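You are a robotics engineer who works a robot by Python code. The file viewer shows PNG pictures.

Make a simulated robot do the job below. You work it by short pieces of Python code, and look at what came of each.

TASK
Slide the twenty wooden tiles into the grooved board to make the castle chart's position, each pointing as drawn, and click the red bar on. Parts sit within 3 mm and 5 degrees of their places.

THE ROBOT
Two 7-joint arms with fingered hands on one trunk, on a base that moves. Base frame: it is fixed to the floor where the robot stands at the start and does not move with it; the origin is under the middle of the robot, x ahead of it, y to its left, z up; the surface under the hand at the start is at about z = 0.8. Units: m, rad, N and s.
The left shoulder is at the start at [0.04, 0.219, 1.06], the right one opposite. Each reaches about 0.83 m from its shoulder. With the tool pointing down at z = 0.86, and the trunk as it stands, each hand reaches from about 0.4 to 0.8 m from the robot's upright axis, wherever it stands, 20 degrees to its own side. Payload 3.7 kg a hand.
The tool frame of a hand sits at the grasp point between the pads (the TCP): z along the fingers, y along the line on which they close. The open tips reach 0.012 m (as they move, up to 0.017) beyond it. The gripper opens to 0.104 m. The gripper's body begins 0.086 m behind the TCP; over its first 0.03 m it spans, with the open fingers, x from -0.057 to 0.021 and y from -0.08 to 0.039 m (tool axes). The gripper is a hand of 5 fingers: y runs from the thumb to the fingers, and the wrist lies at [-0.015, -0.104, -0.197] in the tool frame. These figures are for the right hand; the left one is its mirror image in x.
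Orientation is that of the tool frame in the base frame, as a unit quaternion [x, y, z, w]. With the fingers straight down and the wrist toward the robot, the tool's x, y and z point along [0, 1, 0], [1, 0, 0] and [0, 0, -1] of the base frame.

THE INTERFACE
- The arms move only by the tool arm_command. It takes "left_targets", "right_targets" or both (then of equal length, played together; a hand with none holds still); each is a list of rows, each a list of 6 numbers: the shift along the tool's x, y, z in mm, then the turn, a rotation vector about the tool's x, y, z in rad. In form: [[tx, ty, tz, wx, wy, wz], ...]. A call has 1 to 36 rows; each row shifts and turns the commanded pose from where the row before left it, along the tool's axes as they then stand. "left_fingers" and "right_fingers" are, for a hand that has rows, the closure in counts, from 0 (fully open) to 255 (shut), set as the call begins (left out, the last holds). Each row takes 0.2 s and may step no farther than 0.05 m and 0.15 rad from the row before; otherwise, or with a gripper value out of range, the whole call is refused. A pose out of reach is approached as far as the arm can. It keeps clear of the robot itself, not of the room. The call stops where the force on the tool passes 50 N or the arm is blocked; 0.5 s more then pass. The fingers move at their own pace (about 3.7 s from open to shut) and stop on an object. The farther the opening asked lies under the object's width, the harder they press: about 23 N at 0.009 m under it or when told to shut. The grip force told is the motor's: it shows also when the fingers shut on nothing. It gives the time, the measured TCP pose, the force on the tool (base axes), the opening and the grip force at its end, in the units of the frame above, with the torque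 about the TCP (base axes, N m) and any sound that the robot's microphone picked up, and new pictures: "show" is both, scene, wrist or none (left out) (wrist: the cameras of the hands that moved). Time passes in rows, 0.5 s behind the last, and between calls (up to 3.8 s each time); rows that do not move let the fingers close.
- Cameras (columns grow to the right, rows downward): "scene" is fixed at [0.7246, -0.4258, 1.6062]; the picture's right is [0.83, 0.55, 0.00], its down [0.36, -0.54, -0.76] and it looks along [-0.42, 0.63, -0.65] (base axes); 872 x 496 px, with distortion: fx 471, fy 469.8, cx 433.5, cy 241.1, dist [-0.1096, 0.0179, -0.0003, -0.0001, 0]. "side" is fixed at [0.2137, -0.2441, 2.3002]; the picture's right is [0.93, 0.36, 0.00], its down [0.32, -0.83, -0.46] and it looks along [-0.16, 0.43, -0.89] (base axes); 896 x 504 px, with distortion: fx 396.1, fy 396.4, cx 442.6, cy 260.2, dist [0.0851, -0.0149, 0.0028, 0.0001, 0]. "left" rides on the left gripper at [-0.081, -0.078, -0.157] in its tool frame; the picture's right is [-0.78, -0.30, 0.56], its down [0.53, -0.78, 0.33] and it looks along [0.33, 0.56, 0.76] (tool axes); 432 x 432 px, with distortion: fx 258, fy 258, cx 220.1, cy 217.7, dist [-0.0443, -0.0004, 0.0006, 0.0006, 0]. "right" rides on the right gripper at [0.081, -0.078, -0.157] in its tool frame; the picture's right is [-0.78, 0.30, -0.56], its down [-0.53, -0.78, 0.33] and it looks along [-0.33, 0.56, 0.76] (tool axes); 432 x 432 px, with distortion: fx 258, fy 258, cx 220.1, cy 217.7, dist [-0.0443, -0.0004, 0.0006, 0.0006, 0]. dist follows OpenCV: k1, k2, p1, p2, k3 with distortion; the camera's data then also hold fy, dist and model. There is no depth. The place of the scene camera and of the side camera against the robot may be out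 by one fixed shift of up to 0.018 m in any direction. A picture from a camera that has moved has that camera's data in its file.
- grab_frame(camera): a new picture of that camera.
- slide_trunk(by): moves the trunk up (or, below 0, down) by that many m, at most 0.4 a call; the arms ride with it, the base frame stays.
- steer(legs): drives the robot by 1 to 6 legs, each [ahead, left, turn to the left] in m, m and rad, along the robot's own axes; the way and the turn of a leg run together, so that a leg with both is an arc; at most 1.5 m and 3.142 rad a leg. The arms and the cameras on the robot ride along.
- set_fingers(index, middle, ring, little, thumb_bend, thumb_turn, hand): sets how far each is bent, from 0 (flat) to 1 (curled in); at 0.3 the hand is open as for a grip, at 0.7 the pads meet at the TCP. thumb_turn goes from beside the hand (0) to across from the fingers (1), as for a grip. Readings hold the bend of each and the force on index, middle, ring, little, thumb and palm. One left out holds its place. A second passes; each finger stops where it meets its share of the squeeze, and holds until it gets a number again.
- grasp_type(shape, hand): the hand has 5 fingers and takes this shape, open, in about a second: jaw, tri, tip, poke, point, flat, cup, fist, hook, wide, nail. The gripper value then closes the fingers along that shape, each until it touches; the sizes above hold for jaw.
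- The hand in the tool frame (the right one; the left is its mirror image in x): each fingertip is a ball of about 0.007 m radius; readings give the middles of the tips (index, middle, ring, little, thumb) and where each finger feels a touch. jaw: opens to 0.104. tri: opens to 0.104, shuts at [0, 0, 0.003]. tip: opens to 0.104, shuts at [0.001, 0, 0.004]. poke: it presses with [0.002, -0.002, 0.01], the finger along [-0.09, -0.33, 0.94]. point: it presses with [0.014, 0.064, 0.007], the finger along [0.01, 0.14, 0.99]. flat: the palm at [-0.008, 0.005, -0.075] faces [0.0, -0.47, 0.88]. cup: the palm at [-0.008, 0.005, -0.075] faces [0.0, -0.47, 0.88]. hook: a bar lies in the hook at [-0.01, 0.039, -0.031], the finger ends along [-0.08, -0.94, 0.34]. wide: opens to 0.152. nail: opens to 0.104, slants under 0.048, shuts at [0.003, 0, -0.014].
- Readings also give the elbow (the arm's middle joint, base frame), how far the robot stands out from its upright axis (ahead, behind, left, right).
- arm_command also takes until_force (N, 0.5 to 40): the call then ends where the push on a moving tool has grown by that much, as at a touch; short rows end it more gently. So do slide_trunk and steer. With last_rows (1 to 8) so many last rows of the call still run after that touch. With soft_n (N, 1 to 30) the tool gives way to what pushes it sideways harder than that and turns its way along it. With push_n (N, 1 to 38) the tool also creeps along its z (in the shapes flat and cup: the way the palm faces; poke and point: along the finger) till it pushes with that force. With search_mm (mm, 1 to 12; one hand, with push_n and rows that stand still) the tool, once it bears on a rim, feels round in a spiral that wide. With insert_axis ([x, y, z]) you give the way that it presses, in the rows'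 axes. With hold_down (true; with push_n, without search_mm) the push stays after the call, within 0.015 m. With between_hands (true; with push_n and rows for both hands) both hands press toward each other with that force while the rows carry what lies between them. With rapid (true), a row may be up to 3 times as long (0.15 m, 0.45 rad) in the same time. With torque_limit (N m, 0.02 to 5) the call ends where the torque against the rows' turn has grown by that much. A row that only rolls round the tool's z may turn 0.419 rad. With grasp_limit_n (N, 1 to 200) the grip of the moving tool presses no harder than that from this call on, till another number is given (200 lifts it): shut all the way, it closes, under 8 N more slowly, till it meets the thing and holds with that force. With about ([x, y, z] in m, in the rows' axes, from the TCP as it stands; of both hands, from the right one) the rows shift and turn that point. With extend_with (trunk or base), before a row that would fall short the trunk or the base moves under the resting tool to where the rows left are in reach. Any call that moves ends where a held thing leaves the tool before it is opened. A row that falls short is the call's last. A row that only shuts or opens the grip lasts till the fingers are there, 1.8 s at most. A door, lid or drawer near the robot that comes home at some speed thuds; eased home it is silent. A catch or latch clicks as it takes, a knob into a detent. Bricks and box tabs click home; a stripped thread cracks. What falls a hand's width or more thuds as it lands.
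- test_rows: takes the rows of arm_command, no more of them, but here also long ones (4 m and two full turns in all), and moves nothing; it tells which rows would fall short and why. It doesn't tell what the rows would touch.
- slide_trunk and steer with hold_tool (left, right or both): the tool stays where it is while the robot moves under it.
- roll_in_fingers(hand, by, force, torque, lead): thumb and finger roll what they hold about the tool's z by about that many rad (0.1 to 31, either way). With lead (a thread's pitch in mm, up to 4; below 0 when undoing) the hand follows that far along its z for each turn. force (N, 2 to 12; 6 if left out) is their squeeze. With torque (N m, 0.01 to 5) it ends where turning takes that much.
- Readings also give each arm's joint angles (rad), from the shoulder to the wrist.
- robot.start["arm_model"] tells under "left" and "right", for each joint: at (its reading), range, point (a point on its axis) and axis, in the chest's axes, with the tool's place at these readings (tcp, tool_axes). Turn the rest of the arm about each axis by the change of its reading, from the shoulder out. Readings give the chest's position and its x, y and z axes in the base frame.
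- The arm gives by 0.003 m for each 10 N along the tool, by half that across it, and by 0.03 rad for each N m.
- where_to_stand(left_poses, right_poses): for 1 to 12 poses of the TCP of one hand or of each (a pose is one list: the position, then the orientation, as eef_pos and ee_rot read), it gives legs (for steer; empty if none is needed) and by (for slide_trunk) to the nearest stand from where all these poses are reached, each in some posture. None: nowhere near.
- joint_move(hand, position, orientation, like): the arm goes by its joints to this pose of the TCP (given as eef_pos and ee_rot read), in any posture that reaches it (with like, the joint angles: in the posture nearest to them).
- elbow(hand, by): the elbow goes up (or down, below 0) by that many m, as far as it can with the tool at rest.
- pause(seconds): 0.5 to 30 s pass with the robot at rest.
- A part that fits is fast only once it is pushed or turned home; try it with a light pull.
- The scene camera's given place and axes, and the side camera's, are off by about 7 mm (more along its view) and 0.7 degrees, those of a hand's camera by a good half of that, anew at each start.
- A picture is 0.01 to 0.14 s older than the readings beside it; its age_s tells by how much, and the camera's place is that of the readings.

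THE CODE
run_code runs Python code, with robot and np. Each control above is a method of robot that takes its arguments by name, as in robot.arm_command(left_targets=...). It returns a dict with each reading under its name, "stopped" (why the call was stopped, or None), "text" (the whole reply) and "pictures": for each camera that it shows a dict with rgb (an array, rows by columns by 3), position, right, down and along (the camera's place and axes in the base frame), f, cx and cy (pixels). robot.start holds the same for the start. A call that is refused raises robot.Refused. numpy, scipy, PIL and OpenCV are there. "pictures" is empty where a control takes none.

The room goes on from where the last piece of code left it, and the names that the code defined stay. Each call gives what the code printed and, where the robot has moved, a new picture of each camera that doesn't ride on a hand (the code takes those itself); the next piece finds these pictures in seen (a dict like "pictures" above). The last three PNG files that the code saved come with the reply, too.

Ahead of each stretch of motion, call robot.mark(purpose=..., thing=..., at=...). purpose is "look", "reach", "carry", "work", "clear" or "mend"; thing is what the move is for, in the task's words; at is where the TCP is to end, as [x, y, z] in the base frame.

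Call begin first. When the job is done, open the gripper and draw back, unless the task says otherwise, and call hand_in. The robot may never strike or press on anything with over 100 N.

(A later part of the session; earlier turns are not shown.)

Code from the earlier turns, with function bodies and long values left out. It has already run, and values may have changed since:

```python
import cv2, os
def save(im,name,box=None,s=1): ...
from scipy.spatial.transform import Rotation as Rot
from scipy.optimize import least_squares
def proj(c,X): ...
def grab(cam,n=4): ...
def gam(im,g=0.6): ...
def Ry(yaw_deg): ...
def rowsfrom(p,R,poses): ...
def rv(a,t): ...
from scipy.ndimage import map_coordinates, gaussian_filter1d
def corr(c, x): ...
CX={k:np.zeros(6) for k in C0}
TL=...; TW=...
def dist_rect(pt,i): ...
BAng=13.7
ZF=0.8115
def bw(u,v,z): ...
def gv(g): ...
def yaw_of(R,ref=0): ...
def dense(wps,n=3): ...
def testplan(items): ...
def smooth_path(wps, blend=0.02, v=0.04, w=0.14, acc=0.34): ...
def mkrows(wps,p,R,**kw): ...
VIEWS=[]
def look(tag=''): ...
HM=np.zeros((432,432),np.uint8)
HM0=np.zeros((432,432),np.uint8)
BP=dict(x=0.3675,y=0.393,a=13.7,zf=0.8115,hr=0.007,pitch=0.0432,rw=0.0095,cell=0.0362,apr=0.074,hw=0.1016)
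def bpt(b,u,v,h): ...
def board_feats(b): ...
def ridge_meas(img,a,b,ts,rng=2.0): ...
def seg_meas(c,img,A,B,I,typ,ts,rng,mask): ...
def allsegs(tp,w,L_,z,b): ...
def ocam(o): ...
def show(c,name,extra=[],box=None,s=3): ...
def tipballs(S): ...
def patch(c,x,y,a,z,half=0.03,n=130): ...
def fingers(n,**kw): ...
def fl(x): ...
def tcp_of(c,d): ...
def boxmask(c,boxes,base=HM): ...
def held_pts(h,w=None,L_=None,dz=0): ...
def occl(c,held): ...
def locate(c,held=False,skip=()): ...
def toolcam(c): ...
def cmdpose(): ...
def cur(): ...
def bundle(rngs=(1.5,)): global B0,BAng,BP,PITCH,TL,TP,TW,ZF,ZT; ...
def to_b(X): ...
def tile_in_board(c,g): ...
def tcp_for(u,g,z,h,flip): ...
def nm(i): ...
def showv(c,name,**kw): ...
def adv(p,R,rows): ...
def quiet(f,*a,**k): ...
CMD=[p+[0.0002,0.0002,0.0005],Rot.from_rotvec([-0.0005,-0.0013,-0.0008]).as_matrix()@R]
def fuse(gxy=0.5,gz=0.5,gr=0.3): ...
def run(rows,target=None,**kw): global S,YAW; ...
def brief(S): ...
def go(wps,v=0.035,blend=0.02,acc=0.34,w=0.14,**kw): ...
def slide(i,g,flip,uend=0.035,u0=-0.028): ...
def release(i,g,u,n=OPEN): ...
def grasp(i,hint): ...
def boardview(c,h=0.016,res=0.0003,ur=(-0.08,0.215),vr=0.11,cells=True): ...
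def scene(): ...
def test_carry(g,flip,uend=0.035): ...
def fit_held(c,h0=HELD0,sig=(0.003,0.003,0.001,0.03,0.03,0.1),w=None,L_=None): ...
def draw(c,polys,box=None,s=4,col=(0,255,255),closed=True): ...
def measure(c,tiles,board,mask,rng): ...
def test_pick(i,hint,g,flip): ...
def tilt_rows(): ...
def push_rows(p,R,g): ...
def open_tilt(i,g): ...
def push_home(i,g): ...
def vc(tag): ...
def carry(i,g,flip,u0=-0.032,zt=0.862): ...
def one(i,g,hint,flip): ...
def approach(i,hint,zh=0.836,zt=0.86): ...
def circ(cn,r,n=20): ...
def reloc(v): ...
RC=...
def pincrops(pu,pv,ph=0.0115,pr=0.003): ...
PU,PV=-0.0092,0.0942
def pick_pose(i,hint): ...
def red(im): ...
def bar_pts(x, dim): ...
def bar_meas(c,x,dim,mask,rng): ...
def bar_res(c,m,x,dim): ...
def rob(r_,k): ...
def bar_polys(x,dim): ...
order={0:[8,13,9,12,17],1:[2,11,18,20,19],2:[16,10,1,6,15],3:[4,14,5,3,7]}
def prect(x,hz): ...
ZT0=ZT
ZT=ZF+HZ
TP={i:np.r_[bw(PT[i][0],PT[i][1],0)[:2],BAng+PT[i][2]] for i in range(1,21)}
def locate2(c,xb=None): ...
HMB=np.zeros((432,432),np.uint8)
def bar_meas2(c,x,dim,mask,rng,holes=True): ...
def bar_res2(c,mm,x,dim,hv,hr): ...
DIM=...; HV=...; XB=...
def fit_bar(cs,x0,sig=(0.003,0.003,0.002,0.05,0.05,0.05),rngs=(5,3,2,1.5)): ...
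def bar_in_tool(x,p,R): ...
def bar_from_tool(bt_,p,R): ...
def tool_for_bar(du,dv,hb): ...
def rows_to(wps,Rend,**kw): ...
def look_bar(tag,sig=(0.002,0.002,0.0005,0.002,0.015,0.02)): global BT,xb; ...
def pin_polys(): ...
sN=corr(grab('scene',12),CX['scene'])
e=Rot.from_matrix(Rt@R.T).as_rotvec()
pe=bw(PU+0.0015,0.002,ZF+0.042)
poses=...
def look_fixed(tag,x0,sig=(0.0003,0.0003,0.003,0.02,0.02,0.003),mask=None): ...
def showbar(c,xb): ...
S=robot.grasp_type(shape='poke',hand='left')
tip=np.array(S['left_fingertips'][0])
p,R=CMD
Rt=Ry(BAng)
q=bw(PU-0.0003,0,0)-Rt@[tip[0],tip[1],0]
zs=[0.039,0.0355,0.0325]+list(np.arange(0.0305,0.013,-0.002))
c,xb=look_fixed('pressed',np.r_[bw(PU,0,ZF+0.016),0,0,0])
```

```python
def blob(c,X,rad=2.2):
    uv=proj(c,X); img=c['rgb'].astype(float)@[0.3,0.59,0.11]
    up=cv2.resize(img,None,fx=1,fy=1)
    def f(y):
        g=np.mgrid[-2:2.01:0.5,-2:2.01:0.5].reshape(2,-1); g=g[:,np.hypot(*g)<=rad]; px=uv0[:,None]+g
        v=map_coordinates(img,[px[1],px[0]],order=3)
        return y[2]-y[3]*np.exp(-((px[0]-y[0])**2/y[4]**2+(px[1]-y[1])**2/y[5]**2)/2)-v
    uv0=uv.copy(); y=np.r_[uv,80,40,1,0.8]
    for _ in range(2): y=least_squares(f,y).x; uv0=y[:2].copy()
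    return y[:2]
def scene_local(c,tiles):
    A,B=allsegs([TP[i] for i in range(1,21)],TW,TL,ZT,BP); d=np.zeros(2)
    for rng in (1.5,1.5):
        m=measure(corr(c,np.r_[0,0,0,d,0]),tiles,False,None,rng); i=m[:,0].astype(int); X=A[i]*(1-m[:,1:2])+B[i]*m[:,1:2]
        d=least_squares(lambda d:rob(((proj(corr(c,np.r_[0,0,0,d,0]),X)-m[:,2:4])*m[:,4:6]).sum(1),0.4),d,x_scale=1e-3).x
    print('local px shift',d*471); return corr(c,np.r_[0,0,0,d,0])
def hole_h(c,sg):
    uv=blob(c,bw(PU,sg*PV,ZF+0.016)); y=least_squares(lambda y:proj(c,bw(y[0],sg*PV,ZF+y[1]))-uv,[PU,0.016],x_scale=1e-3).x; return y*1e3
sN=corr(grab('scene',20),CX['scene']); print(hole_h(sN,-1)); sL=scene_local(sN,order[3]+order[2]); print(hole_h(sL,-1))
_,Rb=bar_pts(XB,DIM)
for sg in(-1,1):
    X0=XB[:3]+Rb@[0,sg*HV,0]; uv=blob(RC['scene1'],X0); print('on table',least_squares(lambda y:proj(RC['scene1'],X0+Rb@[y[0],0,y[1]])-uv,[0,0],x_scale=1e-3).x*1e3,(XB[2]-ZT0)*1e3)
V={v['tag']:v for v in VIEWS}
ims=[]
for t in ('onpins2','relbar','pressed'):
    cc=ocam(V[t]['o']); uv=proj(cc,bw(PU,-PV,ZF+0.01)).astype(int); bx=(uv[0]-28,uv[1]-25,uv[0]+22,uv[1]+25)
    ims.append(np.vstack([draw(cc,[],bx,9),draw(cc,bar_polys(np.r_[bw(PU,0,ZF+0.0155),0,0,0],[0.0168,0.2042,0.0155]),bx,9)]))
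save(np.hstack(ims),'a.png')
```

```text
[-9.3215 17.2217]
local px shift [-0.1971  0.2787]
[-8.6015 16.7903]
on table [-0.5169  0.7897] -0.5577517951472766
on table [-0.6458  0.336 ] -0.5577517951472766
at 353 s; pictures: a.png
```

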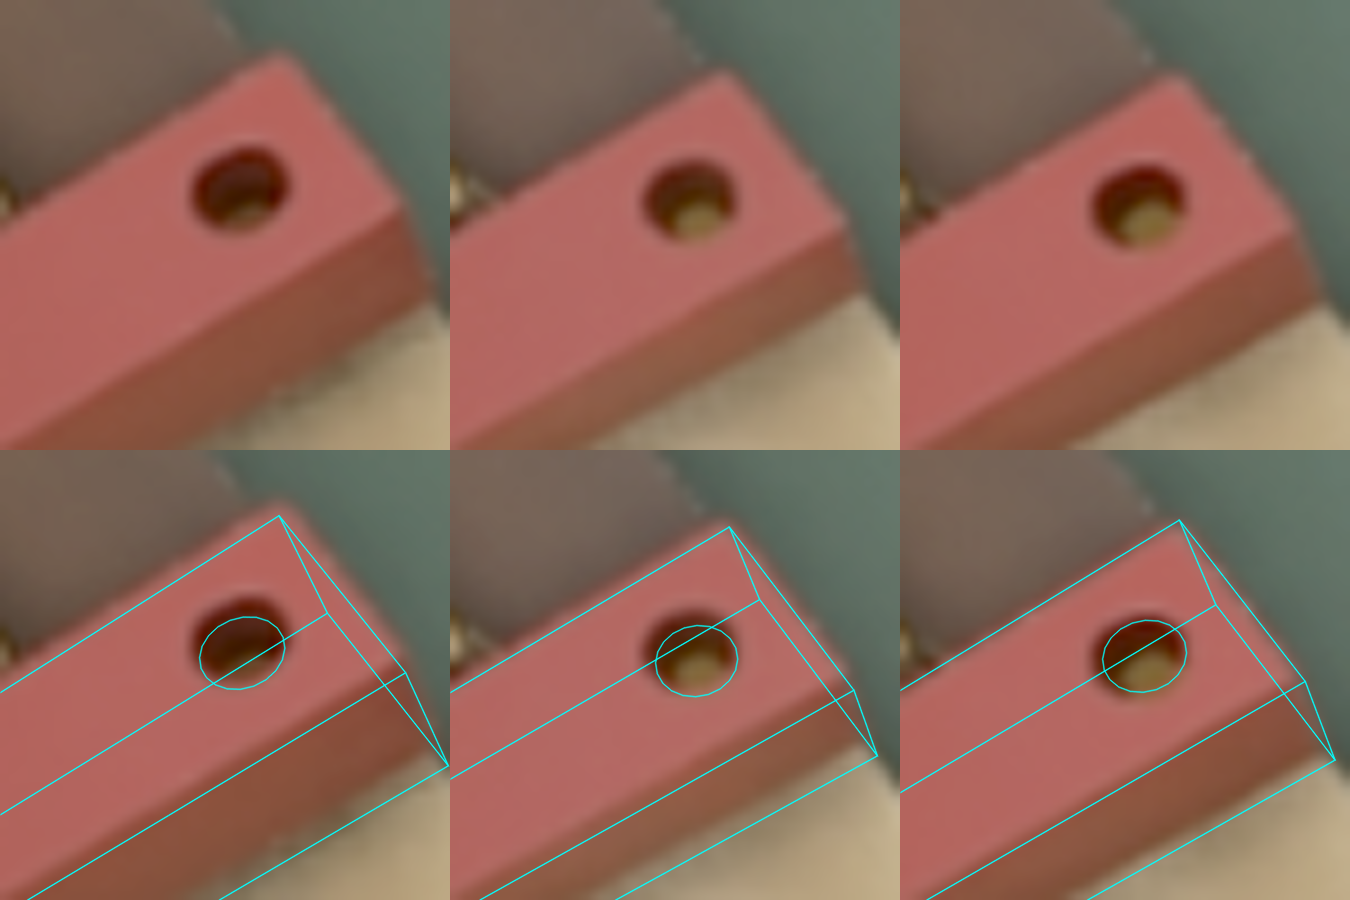

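```python
def press_at(v,force=25):
    p,R=CMD; Rt=Ry(BAng); q=bw(PU-0.0035,v+0.001,0)
    robot.mark(purpose='work',thing='red bar',at=fl([q[0],q[1],ZF+0.029]))
    run(rows_to([[p[0],p[1],ZF+0.045],[q[0],q[1],ZF+0.045],[q[0],q[1],ZF+0.037]],Rt,v=0.025,blend=0.008,acc=0.4))
    c=look('prepress%d'%np.sign(v)); c['rgb']=grab('left',8)['rgb']; locate2(c,np.r_[bw(PU,0,ZF+0.016),0,0,0]); fuse(0.8,0.9,0.6); c['sc']=corr(grab('scene',12),CX['scene']); print(S['left_fingertips'][0])
    p,R=CMD; tip=np.array(S['left_fingertips'][0]); q=bw(PU-0.0015,v,0)-Rt@[tip[0],tip[1],0]
    run(rowsfrom(p,R,[(np.r_[q[:2],ZF+z_],Rt) for z_ in [0.034]+list(np.arange(0.0315,0.011,-0.002))]),None,until_force=force); print(S.get('left_touch'),S['left_fingertips'][0])
    c=look('press%d'%np.sign(v)); c['rgb']=grab('left',8)['rgb']; locate2(c,np.r_[bw(PU,0,ZF+0.016),0,0,0]); fuse(1,1,0); c['sc']=corr(grab('scene',12),CX['scene']); return c
CMD[1]=Ry(BAng)
c=press_at(-0.086)
def cmp(tags,sg,name):
    V={v['tag']:v for v in VIEWS}; ims=[]
    for t in tags:
        cc=ocam(V[t]['o']); uv=np.clip(proj(cc,bw(PU,sg*PV,ZF+0.01)).astype(int),28,403); bx=(uv[0]-25,uv[1]-25,uv[0]+25,uv[1]+25)
        ims.append(np.vstack([draw(cc,[],bx,9),draw(cc,bar_polys(np.r_[bw(PU,0,ZF+0.015),0,0,0],[0.0168,0.2042,0.015]),bx,9)]))
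    save(np.hstack(ims),name)
cmp(['prepress-1','press-1'],-1,'a.png'); save(gam(c['rgb']),'b.png',s=2)
```

```text
t=354.6 p [0.3744 0.3075 0.841 ] yaw 14.1 F [0.0, 0.0, -0.7] w 0.0 g 0.0 ff 0.0 0.1 stop None []
 loc prepress-1 120 rms 0.23 d [-0.4  0.2  0.4 -0.9 -0.5 -0.1] tcp [0.3754 0.3065 0.842 ] [-12.4699 -85.3552  33.1556] yaw 14.02 tilt [0.019 0.001]
 resid [ 0.3 -0.3 -3.8] [  1.3 -19.    4.3]
[-0.0031, -0.0016, 0.0035]
t=357.6 p [0.383  0.3131 0.8374] yaw 14.0 F [-1.1, 1.3, 2.5] w 0.0 g 0.1 ff 4.3 0.0 stop stopped in row 12 (left hand): the force on the tool changed by as much as was asked; the commanded pose now lies on the row's line, as far along as the tool got []
[[0.0003, 0.0028, 0.0101], None, None, None, None] [-0.0019, 0.0023, 0.0044]
 loc press-1 117 rms 0.22 d [-0.3 -0.4 -0.4 -0.7 -0.8 -0.2] tcp [0.3835 0.3103 0.8379] [ -3.739  -83.5652  29.1125] yaw 13.95 tilt [0.028 0.003]
 resid [ 0.5 -2.8  0.5] [  2.9 -27.6   3.1]
at 358 s; pictures: scene, side, a.png, b.png
```

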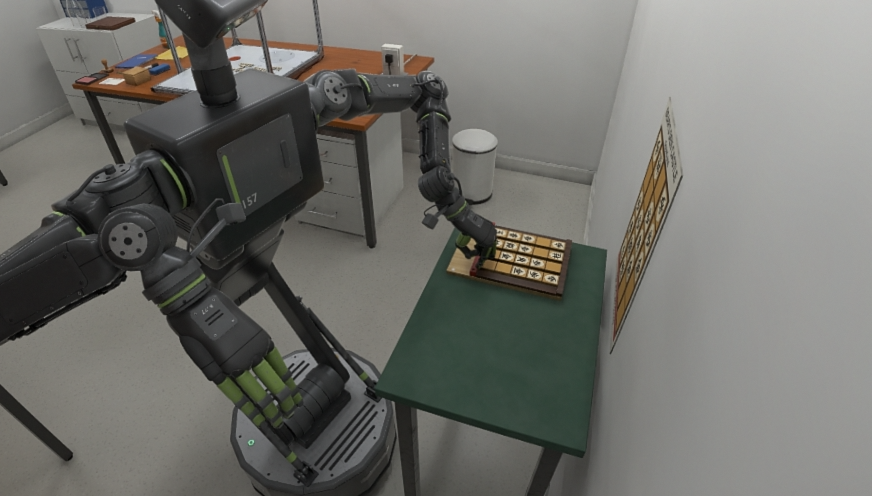

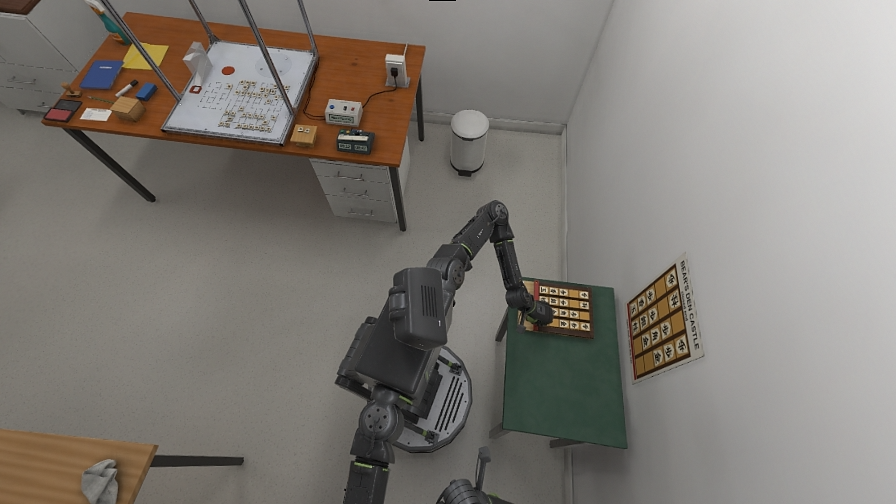

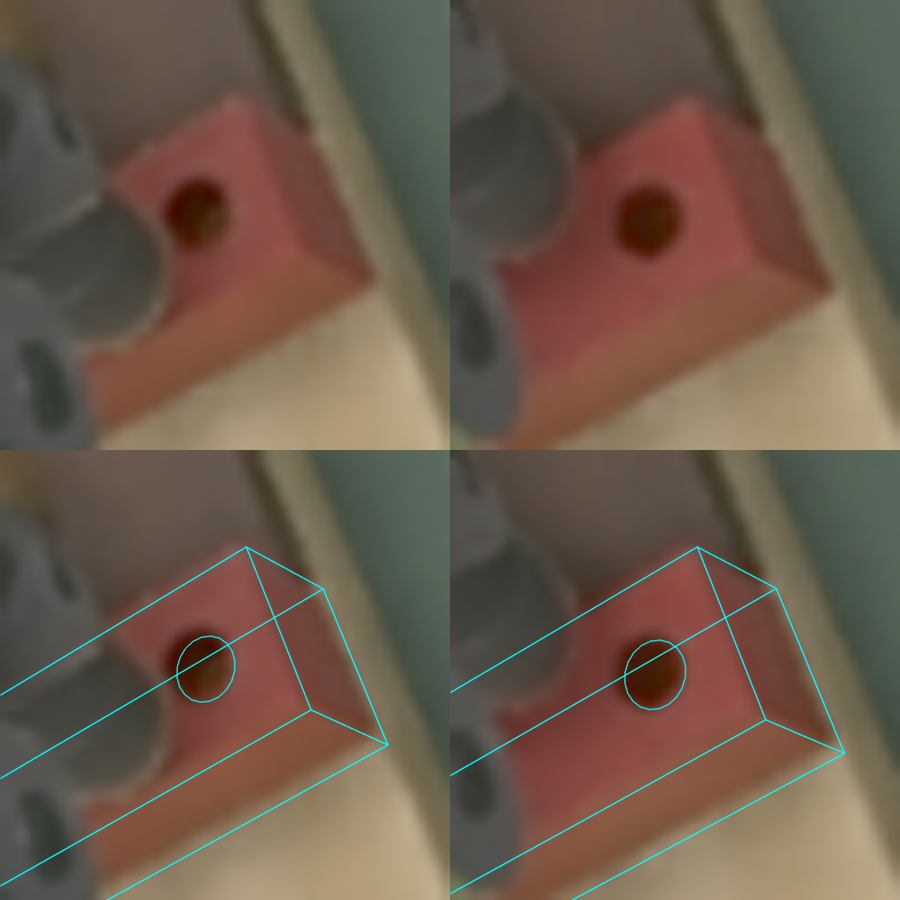

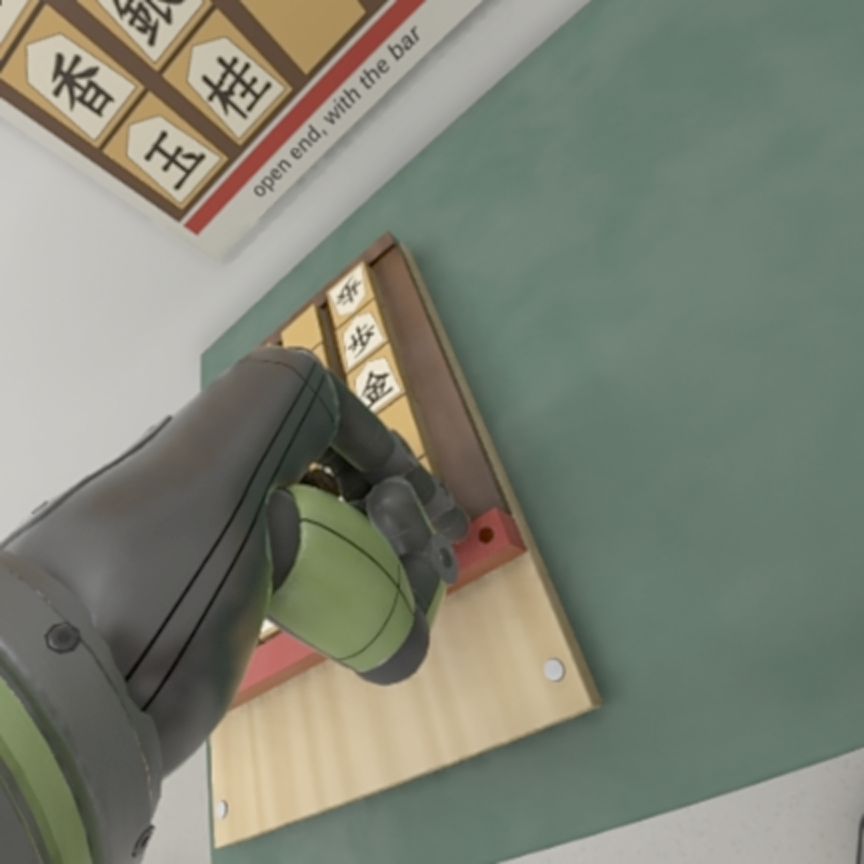

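```python
CMD[1]=Rot.from_rotvec(Rot.from_matrix(cur()[1]@CMD[1].T).as_rotvec()*0.7).as_matrix()@CMD[1]
Rp=Ry(BAng)@rv([1,0,0],-0.2); qp=bw(PU-0.0022,0.0003,ZF+0.0213)
robot.mark(purpose='reach',thing='red bar',at=fl(qp))
p,R=CMD; q1=bw(PU-0.002,-0.06,ZF+0.05)
run(rows_to([[p[0],p[1],ZF+0.048],q1],Ry(BAng),v=0.015,blend=0.01,acc=0.45))
S=robot.grasp_type(shape='tip',hand='left'); brief(S)
c=look('shape'); c['rgb']=grab('left',8)['rgb']; HMs=HM; HM=HM0; locate2(c,np.r_[bw(PU,0,ZF+0.016),0,0,0]); HM=HMs; fuse(0.9,0.9,0.8)
rows=rows_to([[qp[0],qp[1],ZF+0.048],[qp[0],qp[1],ZF+0.039]],Rp,v=0.006,blend=0.008,acc=0.45); print(len(rows))
run(rows,None,left_fingers=188)
c=look('prepull'); c['rgb']=grab('left',8)['rgb']; locate2(c,np.r_[bw(PU,0,ZF+0.016),0,0,0]); fuse(0.8,0.9,0.6); print(S['left_fingertips'])
c['sc']=corr(grab('scene',16),CX['scene']); print(hole_h(c['sc'],-1))
cmp(['shape','prepull'],-1,'a.png'); save(np.hstack([gam(VIEWS[-2]['rgb']),gam(c['rgb'])]),'b.png',s=1.7)
```

```text
t=359.0 p [0.3722 0.3327 0.8579] yaw 14.1 F [-0.6, 0.7, -0.7] w 0.0 g 0.1 ff 0.1 0.0 stop None []
t=359.9 p [0.3723 0.3325 0.8577] yaw 14.1 F [-1.1, 0.1, 0.2] w 0.097 g 0.0 ff 0.0 0.0 stop None []
 loc shape 215 rms 0.24 d [ 1.5  0.5 -0.8  0.2  0.5  0.1] tcp [0.372  0.3309 0.857 ] [ -9.9503 -60.8726  48.2124] yaw 13.91 tilt [0.007 0.001]
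 resid [ 1.4 -0.5 -1.8] [ 1.3 -7.3  2.3]
13
t=363.0 p [0.3561 0.3931 0.8474] yaw 14.0 F [0.5, -0.1, 0.7] w 0.0267 g 0.2 ff 0.0 0.0 stop None []
 loc prepull 436 rms 0.24 d [ 0.1  0.1 -0.1 -0.9 -0.2  2.4] tcp [0.3544 0.3909 0.8475] [-12.8131   1.6556  38.6578] yaw 13.77 tilt [0.189 0.04 ]
 resid [-1.7  1.  -0.3] [-6.8  4.5 -1.1]
[[-0.0009, 0.0204, 0.0038], [0.0092, -0.0049, -0.0464], [0.0251, -0.0069, -0.0549], [0.0356, -0.0076, -0.0615], [0.0002, -0.0212, 0.0033]]
[-9.3237 17.1646]
at 363 s; pictures: scene, side, a.png, b.png
```

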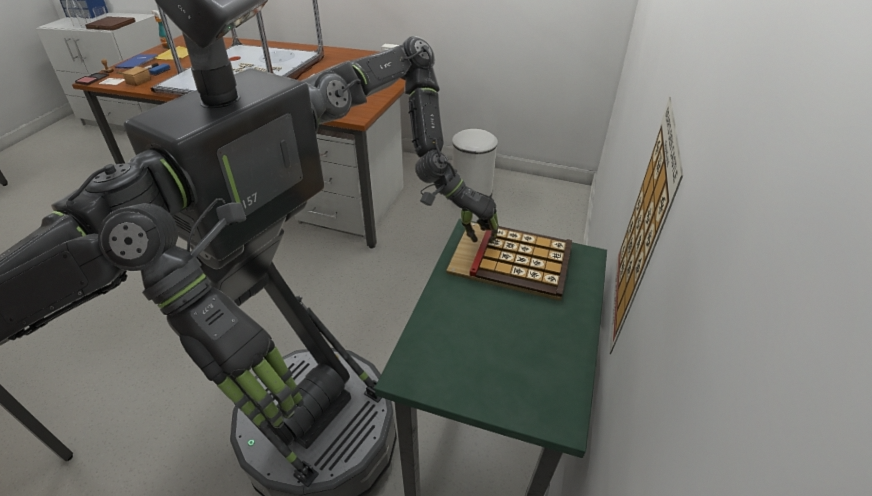

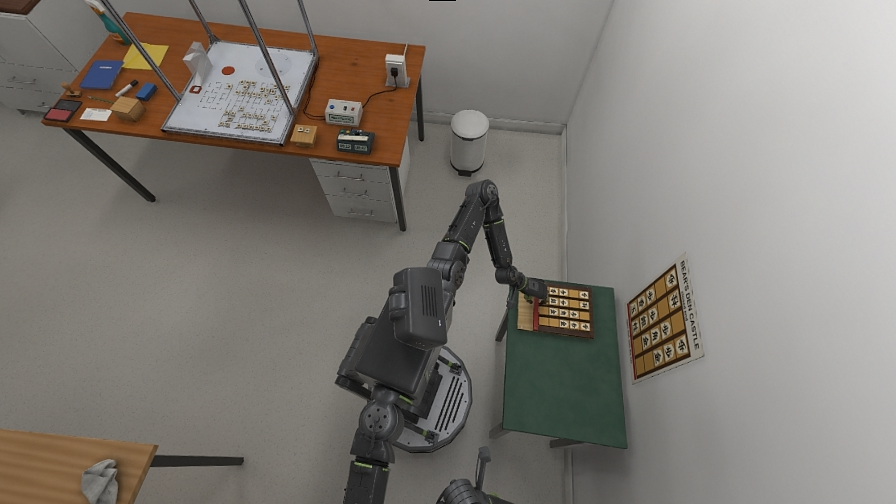

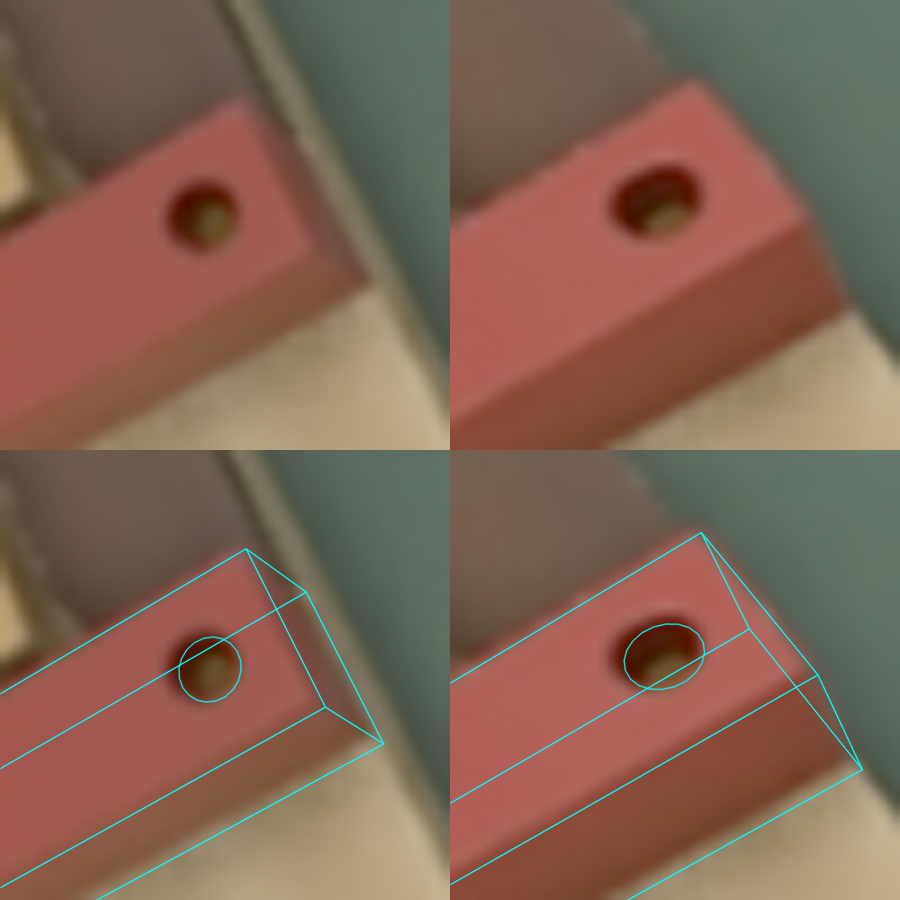

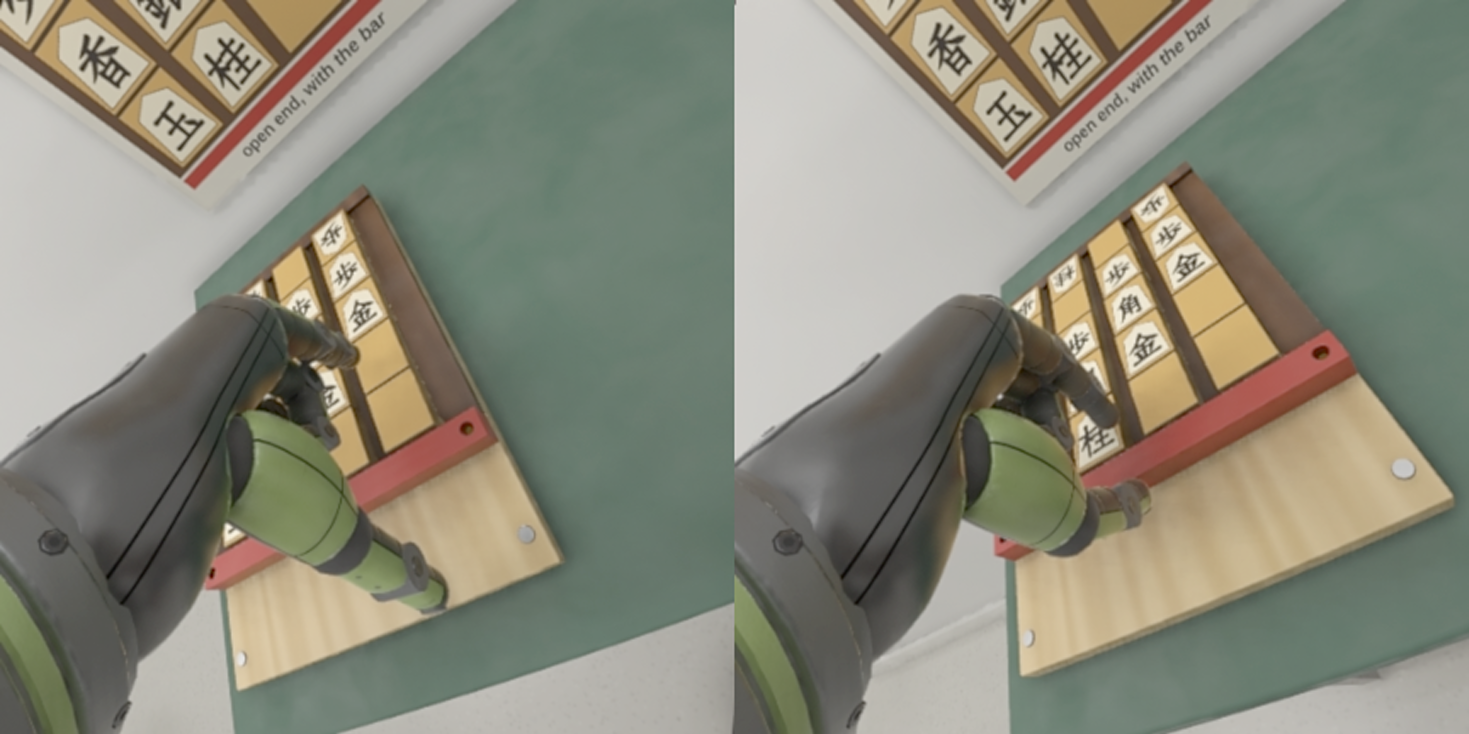

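```python
print(S['text'][:2500])
print(CMD[0], qp, to_b(qp))
```

```text
time_s: 363.0
left_eef_pos: [0.3561, 0.3931, 0.8474]
left_ee_rot: [0.613, 0.784, 0.074, 0.062]
left_contact_force: [0.5, -0.1, 0.7]
left_wrist_torque: [0.01, -0.01, 0.01]
left_width: 0.0267
left_grasp_force: 0.2
left_shape: tip
left_bend: [0.6, 0.93, 0.95, 0.96, 0.61, 1.0]
left_finger forces: [0.0, 0.0, 0.1, 0.0, 0.0, 0.0]
left_fingertips: [[-0.0009, 0.0204, 0.0038], [0.0092, -0.0049, -0.0464], [0.0251, -0.0069, -0.0549], [0.0356, -0.0076, -0.0615], [0.0002, -0.0212, 0.0033]]
left_joint angles: [0.422, 1.599, -1.253, 2.251, -0.112, -0.834, 1.836]
left_elbow: [0.051, 0.5378, 1.203]
right_eef_pos: [0.3815, -0.2819, 1.1027]
right_ee_rot: [0.707, 0.707, -0.002, 0.0]
right_contact_force: [0.3, 0.2, 0.2]
right_wrist_torque: [0.01, -0.03, -0.02]
right_width: 0.1037
right_grasp_force: 0.1
right_shape: jaw
right_bend: [0.3, 0.3, 0.3, 0.3, 0.3, 0.97]
right_finger forces: [0.0, 0.0, 0.1, 0.1, 0.1, 0.1]
right_fingertips: [[0.0055, 0.0582, 0.0035], [-0.0109, 0.0592, 0.0036], [-0.028, 0.0592, -0.0001], [-0.0422, 0.0567, -0.0195], [0.0004, -0.0594, 0.0025]]
right_joint angles: [1.696, 1.395, -1.307, 2.377, -1.81, 1.464, -2.159]
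right_elbow: [0.1103, -0.525, 1.2226]
left joints allow a turn about the tool's z of: [5.585, -1.92]
trunk travel left (down, up): [-0.446, 0.025]
robot x, y, heading: [0.0, -0.0018, 0.001]
stands out: [0.457, 0.31, 0.603, 0.595]
chest position: [0.0019, 0.0008, 1.2088]
chest axes: [[1.0, 0.0, -0.0006], [0.0, 1.0, -0.0003], [0.0006, 0.0003, 1.0]]
[0.3547 0.3907 0.8475] [0.3561 0.3899 0.8301] [-0.0114  0.0003  0.0213]
at 363 s; pictures: none, as the robot has not moved
```

```python
robot.mark(purpose='reach',thing='red bar',at=[float(x) for x in qp])
run(rows_to([qp+np.array([0,0,0.008]),qp],Rp,v=0.004),None,until_force=3)
print(to_b(np.array(S['left_eef_pos']))*1e3, S['left_finger forces'])
sc=corr(grab('scene',16),CX['scene']); print(hole_h(sc,-1),hole_h(sc,1))
c=robot.grab_frame(camera='left')['pictures']['left']
from PIL import Image
Image.fromarray(c['rgb']).resize((864,864),Image.LANCZOS).save('w.png')
```

```text
t=364.9 p [0.3555 0.3914 0.8306] yaw 13.7 F [-0.2, 0.2, 1.1] w 0.024 g 0.1 ff 1.2 0.0 stop None []
[-11.6066   1.8675  21.7939] [1.2, 0.0, 0.1, 0.1, 0.0, 0.0]
[-9.3125 17.3132] [-5.7439 18.0018]
at 365 s; pictures: scene, side, w.png
```

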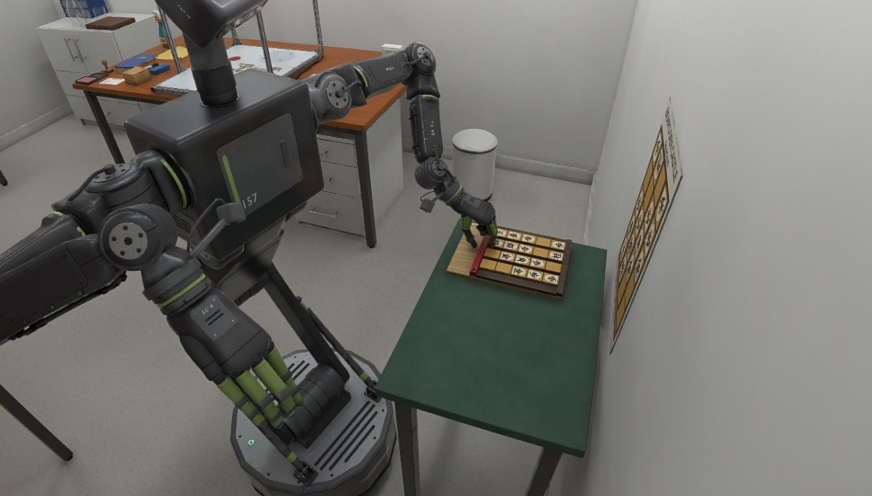

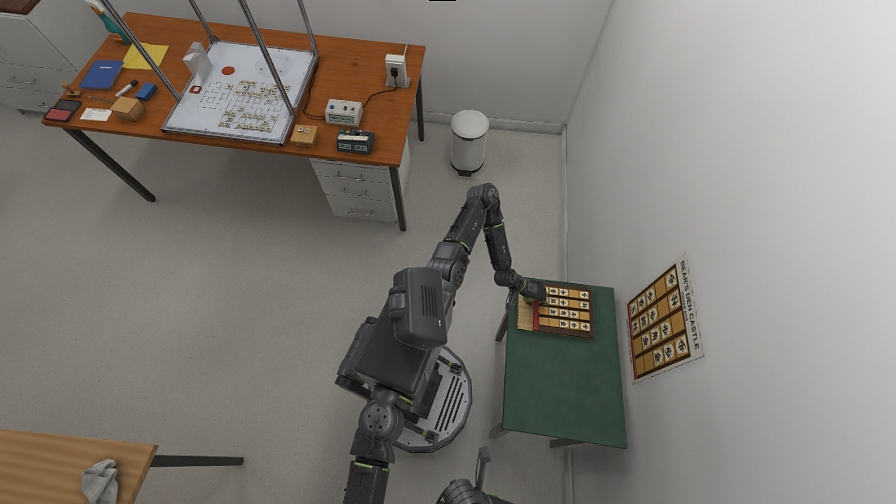

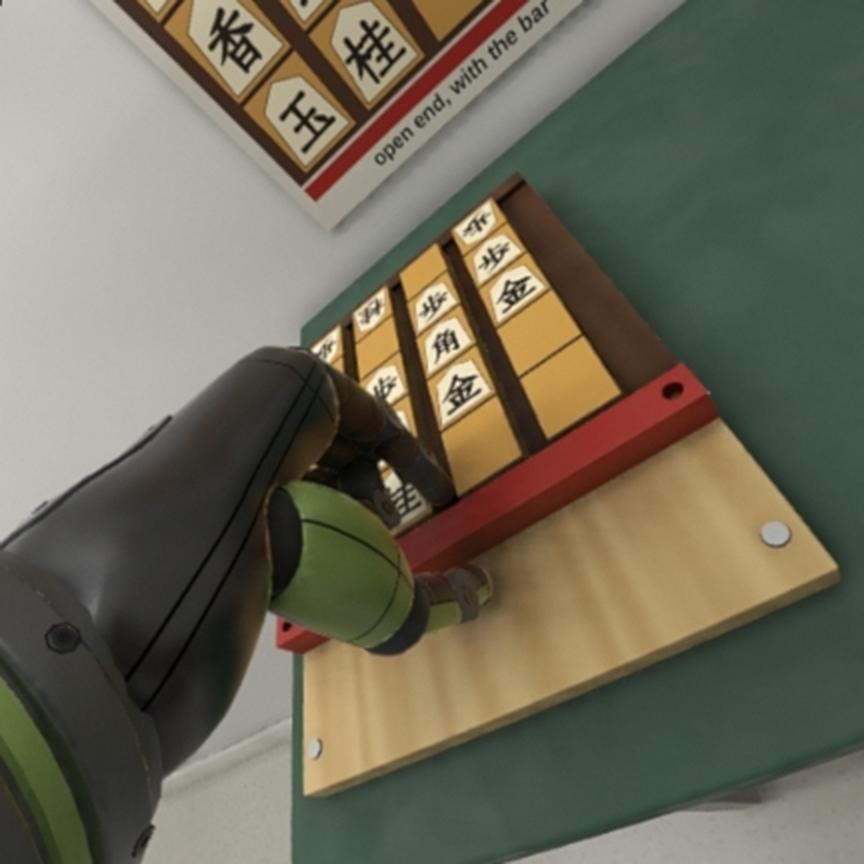

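```python
robot.mark(purpose='work',thing='red bar',at=[float(x) for x in qp])
run([[0]*6],None,left_fingers=255,grasp_limit_n=10)
print(S['left_finger forces'],S['left_fingertips'], to_b(np.array(S['left_eef_pos']))*1e3)
print(S['text'][:900])
```

```text
t=366.4 p [0.3564 0.3922 0.8307] yaw 13.8 F [1.66, -0.47, 0.13] w 0.013 g 10.3 ff 10.5 7.5 stop None []
[10.5, 0.0, 0.0, 0.0, 7.5, 0.1] [[0.0007, 0.0145, 0.0043], [0.0087, -0.0034, -0.0517], [0.0254, -0.0067, -0.0606], [0.0353, -0.0071, -0.0675], [0.0, -0.0119, 0.0019]] [-10.542    2.4302  21.8939]
time_s: 366.4
left_eef_pos: [0.3564, 0.3922, 0.8307]
left_ee_rot: [0.614, 0.783, 0.078, 0.063]
left_contact_force: [2.3, 0.8, -0.3]
left_mean force: [1.66, -0.47, 0.13]
left_wrist_torque: [-0.01, -0.02, -0.05]
left_width: 0.013
left_grasp_force: 10.3
left_shape: tip
left_bend: [0.64, 0.96, 0.99, 1.0, 0.65, 1.0]
left_finger forces: [10.5, 0.0, 0.0, 0.0, 7.5, 0.1]
left_fingertips: [[0.0007, 0.0145, 0.0043], [0.0087, -0.0034, -0.0517], [0.0254, -0.0067, -0.0606], [0.0353, -0.0071, -0.0675], [0.0, -0.0119, 0.0019]]
left_touch: [[0.0, 0.0097, 0.004], -, -, -, [-0.0003, -0.0074, 0.0029]]
left_joint angles: [0.401, 1.552, -1.271, 2.211, -0.173, -0.845, 1.868]
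left_elbow: [0.0546, 0.5366, 1.1899]
right_eef_pos: [0.3819, -0.2818, 1.1025]
right_ee_rot: [0.707, 0.707, -0.002, -0.001]
right_contact_force: [1.2, -0.7, -1.7]
right_mean force: [0.05, 0.07, -0.12]
right_wrist_torque: [0.03, -0.01, -0.01
at 366 s; pictures: scene, side
```

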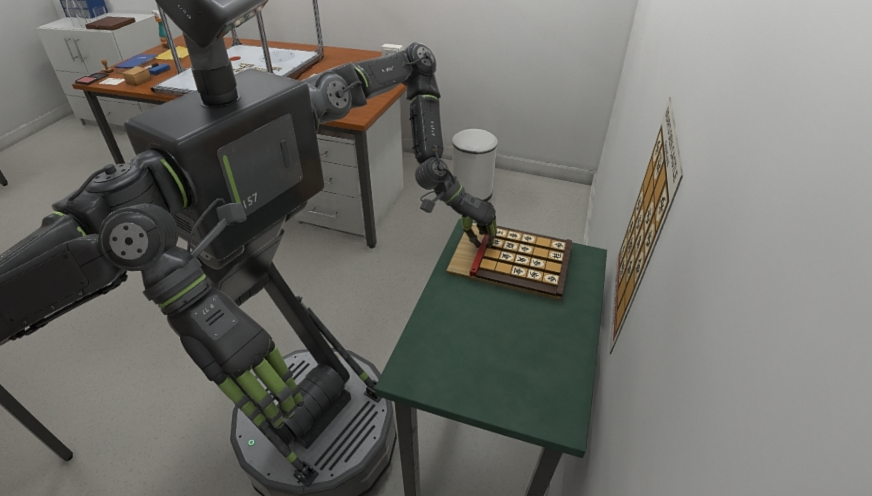

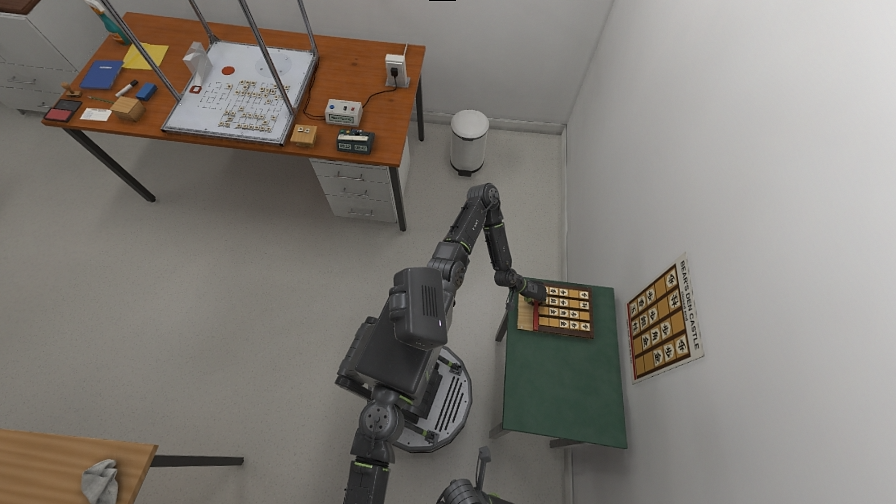

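```python
g0=grab('left',8)
sc=corr(grab('scene',16),CX['scene']); print(hole_h(sc,-1),hole_h(sc,1))
p0=np.array(S['left_eef_pos'])
robot.mark(purpose='work',thing='red bar',at=[float(x) for x in qp+np.array([0,0,0.003])])
p,R=CMD
rows=rowsfrom(p,R,[(p+np.array([0,0,0.0006*(k+1)]),R) for k in range(5)])+[[0]*6]*2
run(rows,None,until_force=3)
print(S['left_finger forces'],S['left_fingertips'], (np.array(S['left_eef_pos'])-p0)*1e3)
print(S['text'][:900])
sc=corr(grab('scene',16),CX['scene']); print(hole_h(sc,-1),hole_h(sc,1))
g1=grab('left',8)
im=np.concatenate([g0['rgb'],g1['rgb']],1)
Image.fromarray(np.clip(im,0,255).astype(np.uint8)).resize((1728,864),Image.LANCZOS).save('w.png')
```

```text
[-9.3002 17.3694] [-640.4828  980.096 ]
t=368.1 p [0.356  0.3909 0.8302] yaw 13.8 F [1.6, 0.5, 0.8] w 0.0122 g 8.5 ff 9.2 7.3 stop stopped in row 6 (left hand): the force on the tool changed by as much as was asked; the commanded pose now lies on the row's line, as far along as the tool got []
[9.2, 0.0, 0.1, 0.0, 7.3, 0.0] [[0.0001, 0.0129, 0.0039], [0.0089, -0.0018, -0.0593], [0.0243, -0.0046, -0.0657], [0.0362, -0.0055, -0.0707], [-0.0003, -0.0128, 0.0024]] [-0.4 -1.3 -0.5]
time_s: 368.1
left_eef_pos: [0.356, 0.3909, 0.8302]
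left_ee_rot: [0.614, 0.783, 0.078, 0.063]
left_contact_force: [1.6, 0.5, 0.8]
left_wrist_torque: [-0.03, -0.01, -0.03]
left_width: 0.0122
left_grasp_force: 8.5
left_shape: tip
left_bend: [0.64, 1.0, 1.0, 1.0, 0.65, 1.0]
left_finger forces: [9.2, 0.0, 0.1, 0.0, 7.3, 0.0]
left_fingertips: [[0.0001, 0.0129, 0.0039], [0.0089, -0.0018, -0.0593], [0.0243, -0.0046, -0.0657], [0.0362, -0.0055, -0.0707], [-0.0003, -0.0128, 0.0024]]
left_touch: [[-0.0001, 0.0093, 0.0045], -, -, -, [-0.0002, -0.0077, 0.0032]]
left_joint angles: [0.403, 1.552, -1.267, 2.211, -0.169, -0.845, 1.864]
left_elbow: [0.0546, 0.5366, 1.1899]
right_eef_pos: [0.3818, -0.2818, 1.1026]
right_ee_rot: [0.707, 0.707, -0.002, -0.001]
right_contact_force: [1.1, -0.5, 0.3]
right_wrist_torque: [0.0, 0.01, 0.06]
right_width: 0.1037
right_grasp_force: 0.1
right_shape: jaw
right_bend: [
[-9.3051 17.325 ] [ -79.9917 1044.4677]
at 368 s; pictures: scene, side, w.png
```

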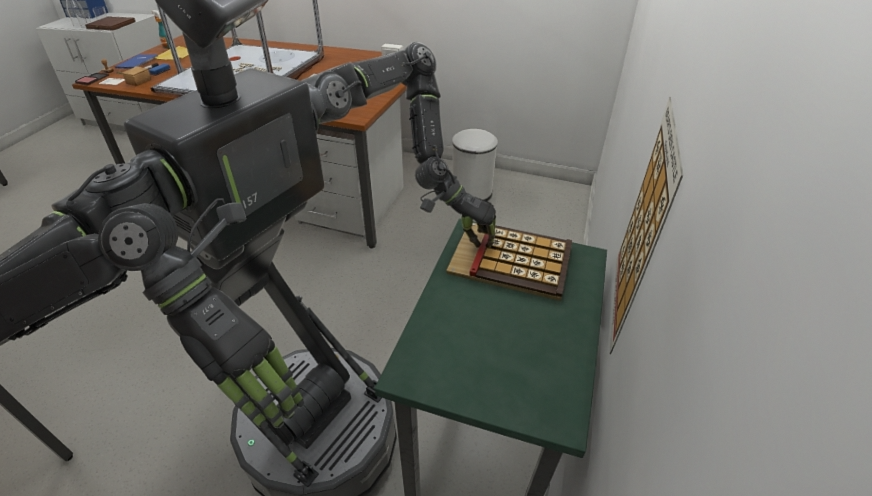

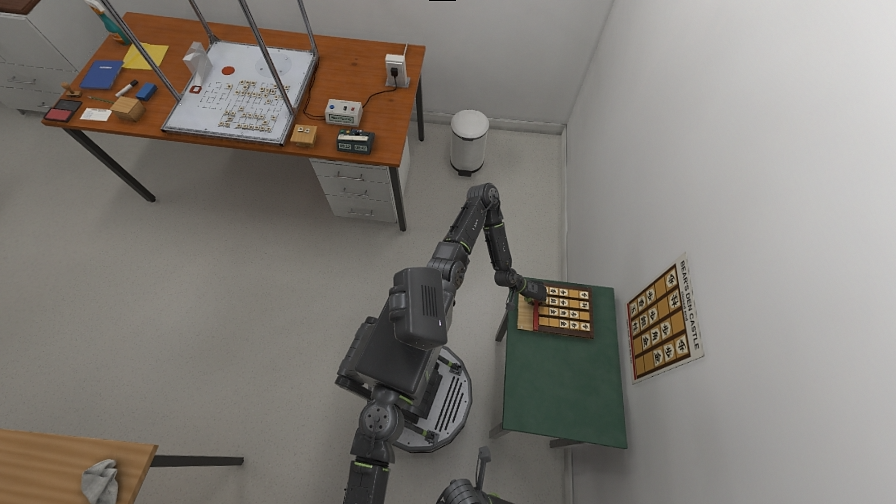

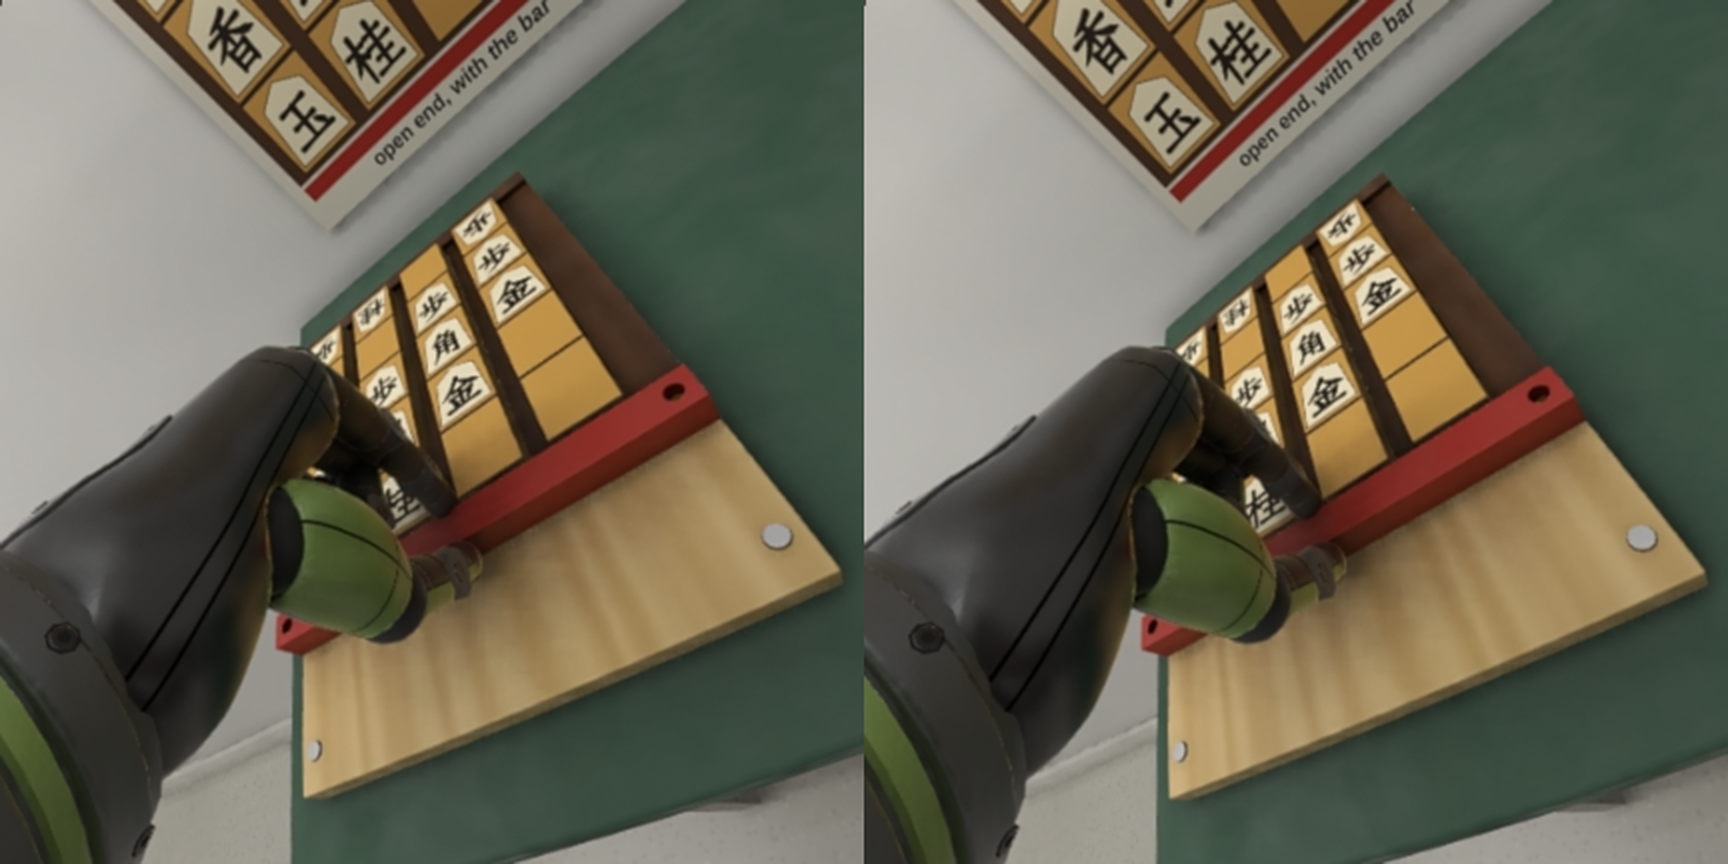

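```python
end=np.array([0.30,0.40,0.99])
robot.mark(purpose='clear',thing='red bar',at=[float(x) for x in end])
run([[0]*6],None,left_fingers=188,grasp_limit_n=200)
print(S['left_finger forces'],S['left_width'])
p,R=CMD
rowsA=rows_to([p+np.array([0,0,0.035])],R,v=0.012)
print(len(rowsA))
pe=p+np.array([0,0,0.035])
print(robot.test_rows(left_targets=rowsfrom(p,R,[(pe,R),(end,R)]))['text'][:500])
```

```text
t=369.4 p [0.3555 0.3906 0.8304] yaw 13.8 F [0.76, -0.14, -0.02] w 0.0312 g 0.1 ff 0.0 0.0 stop None []
[0.0, 0.0, 0.0, 0.2, 0.0, 0.0] 0.0312
6
left hand would fall short: row 2 (row 2: joint 4 at its end (1 is at the shoulder); short by 0.044 m and 0.0 rad; the last pose is in reach with the trunk moved by -0.15 m; with extend_with the robot looks for a place from which the rows are in reach)
left fingertips at the last pose, as now bent (base frame): [[0.321, 0.407, 0.991], [0.284, 0.406, 1.038], [0.276, 0.421, 1.046], [0.271, 0.432, 1.051], [0.279, 0.396, 0.984]]
at 369 s; pictures: scene, side
```

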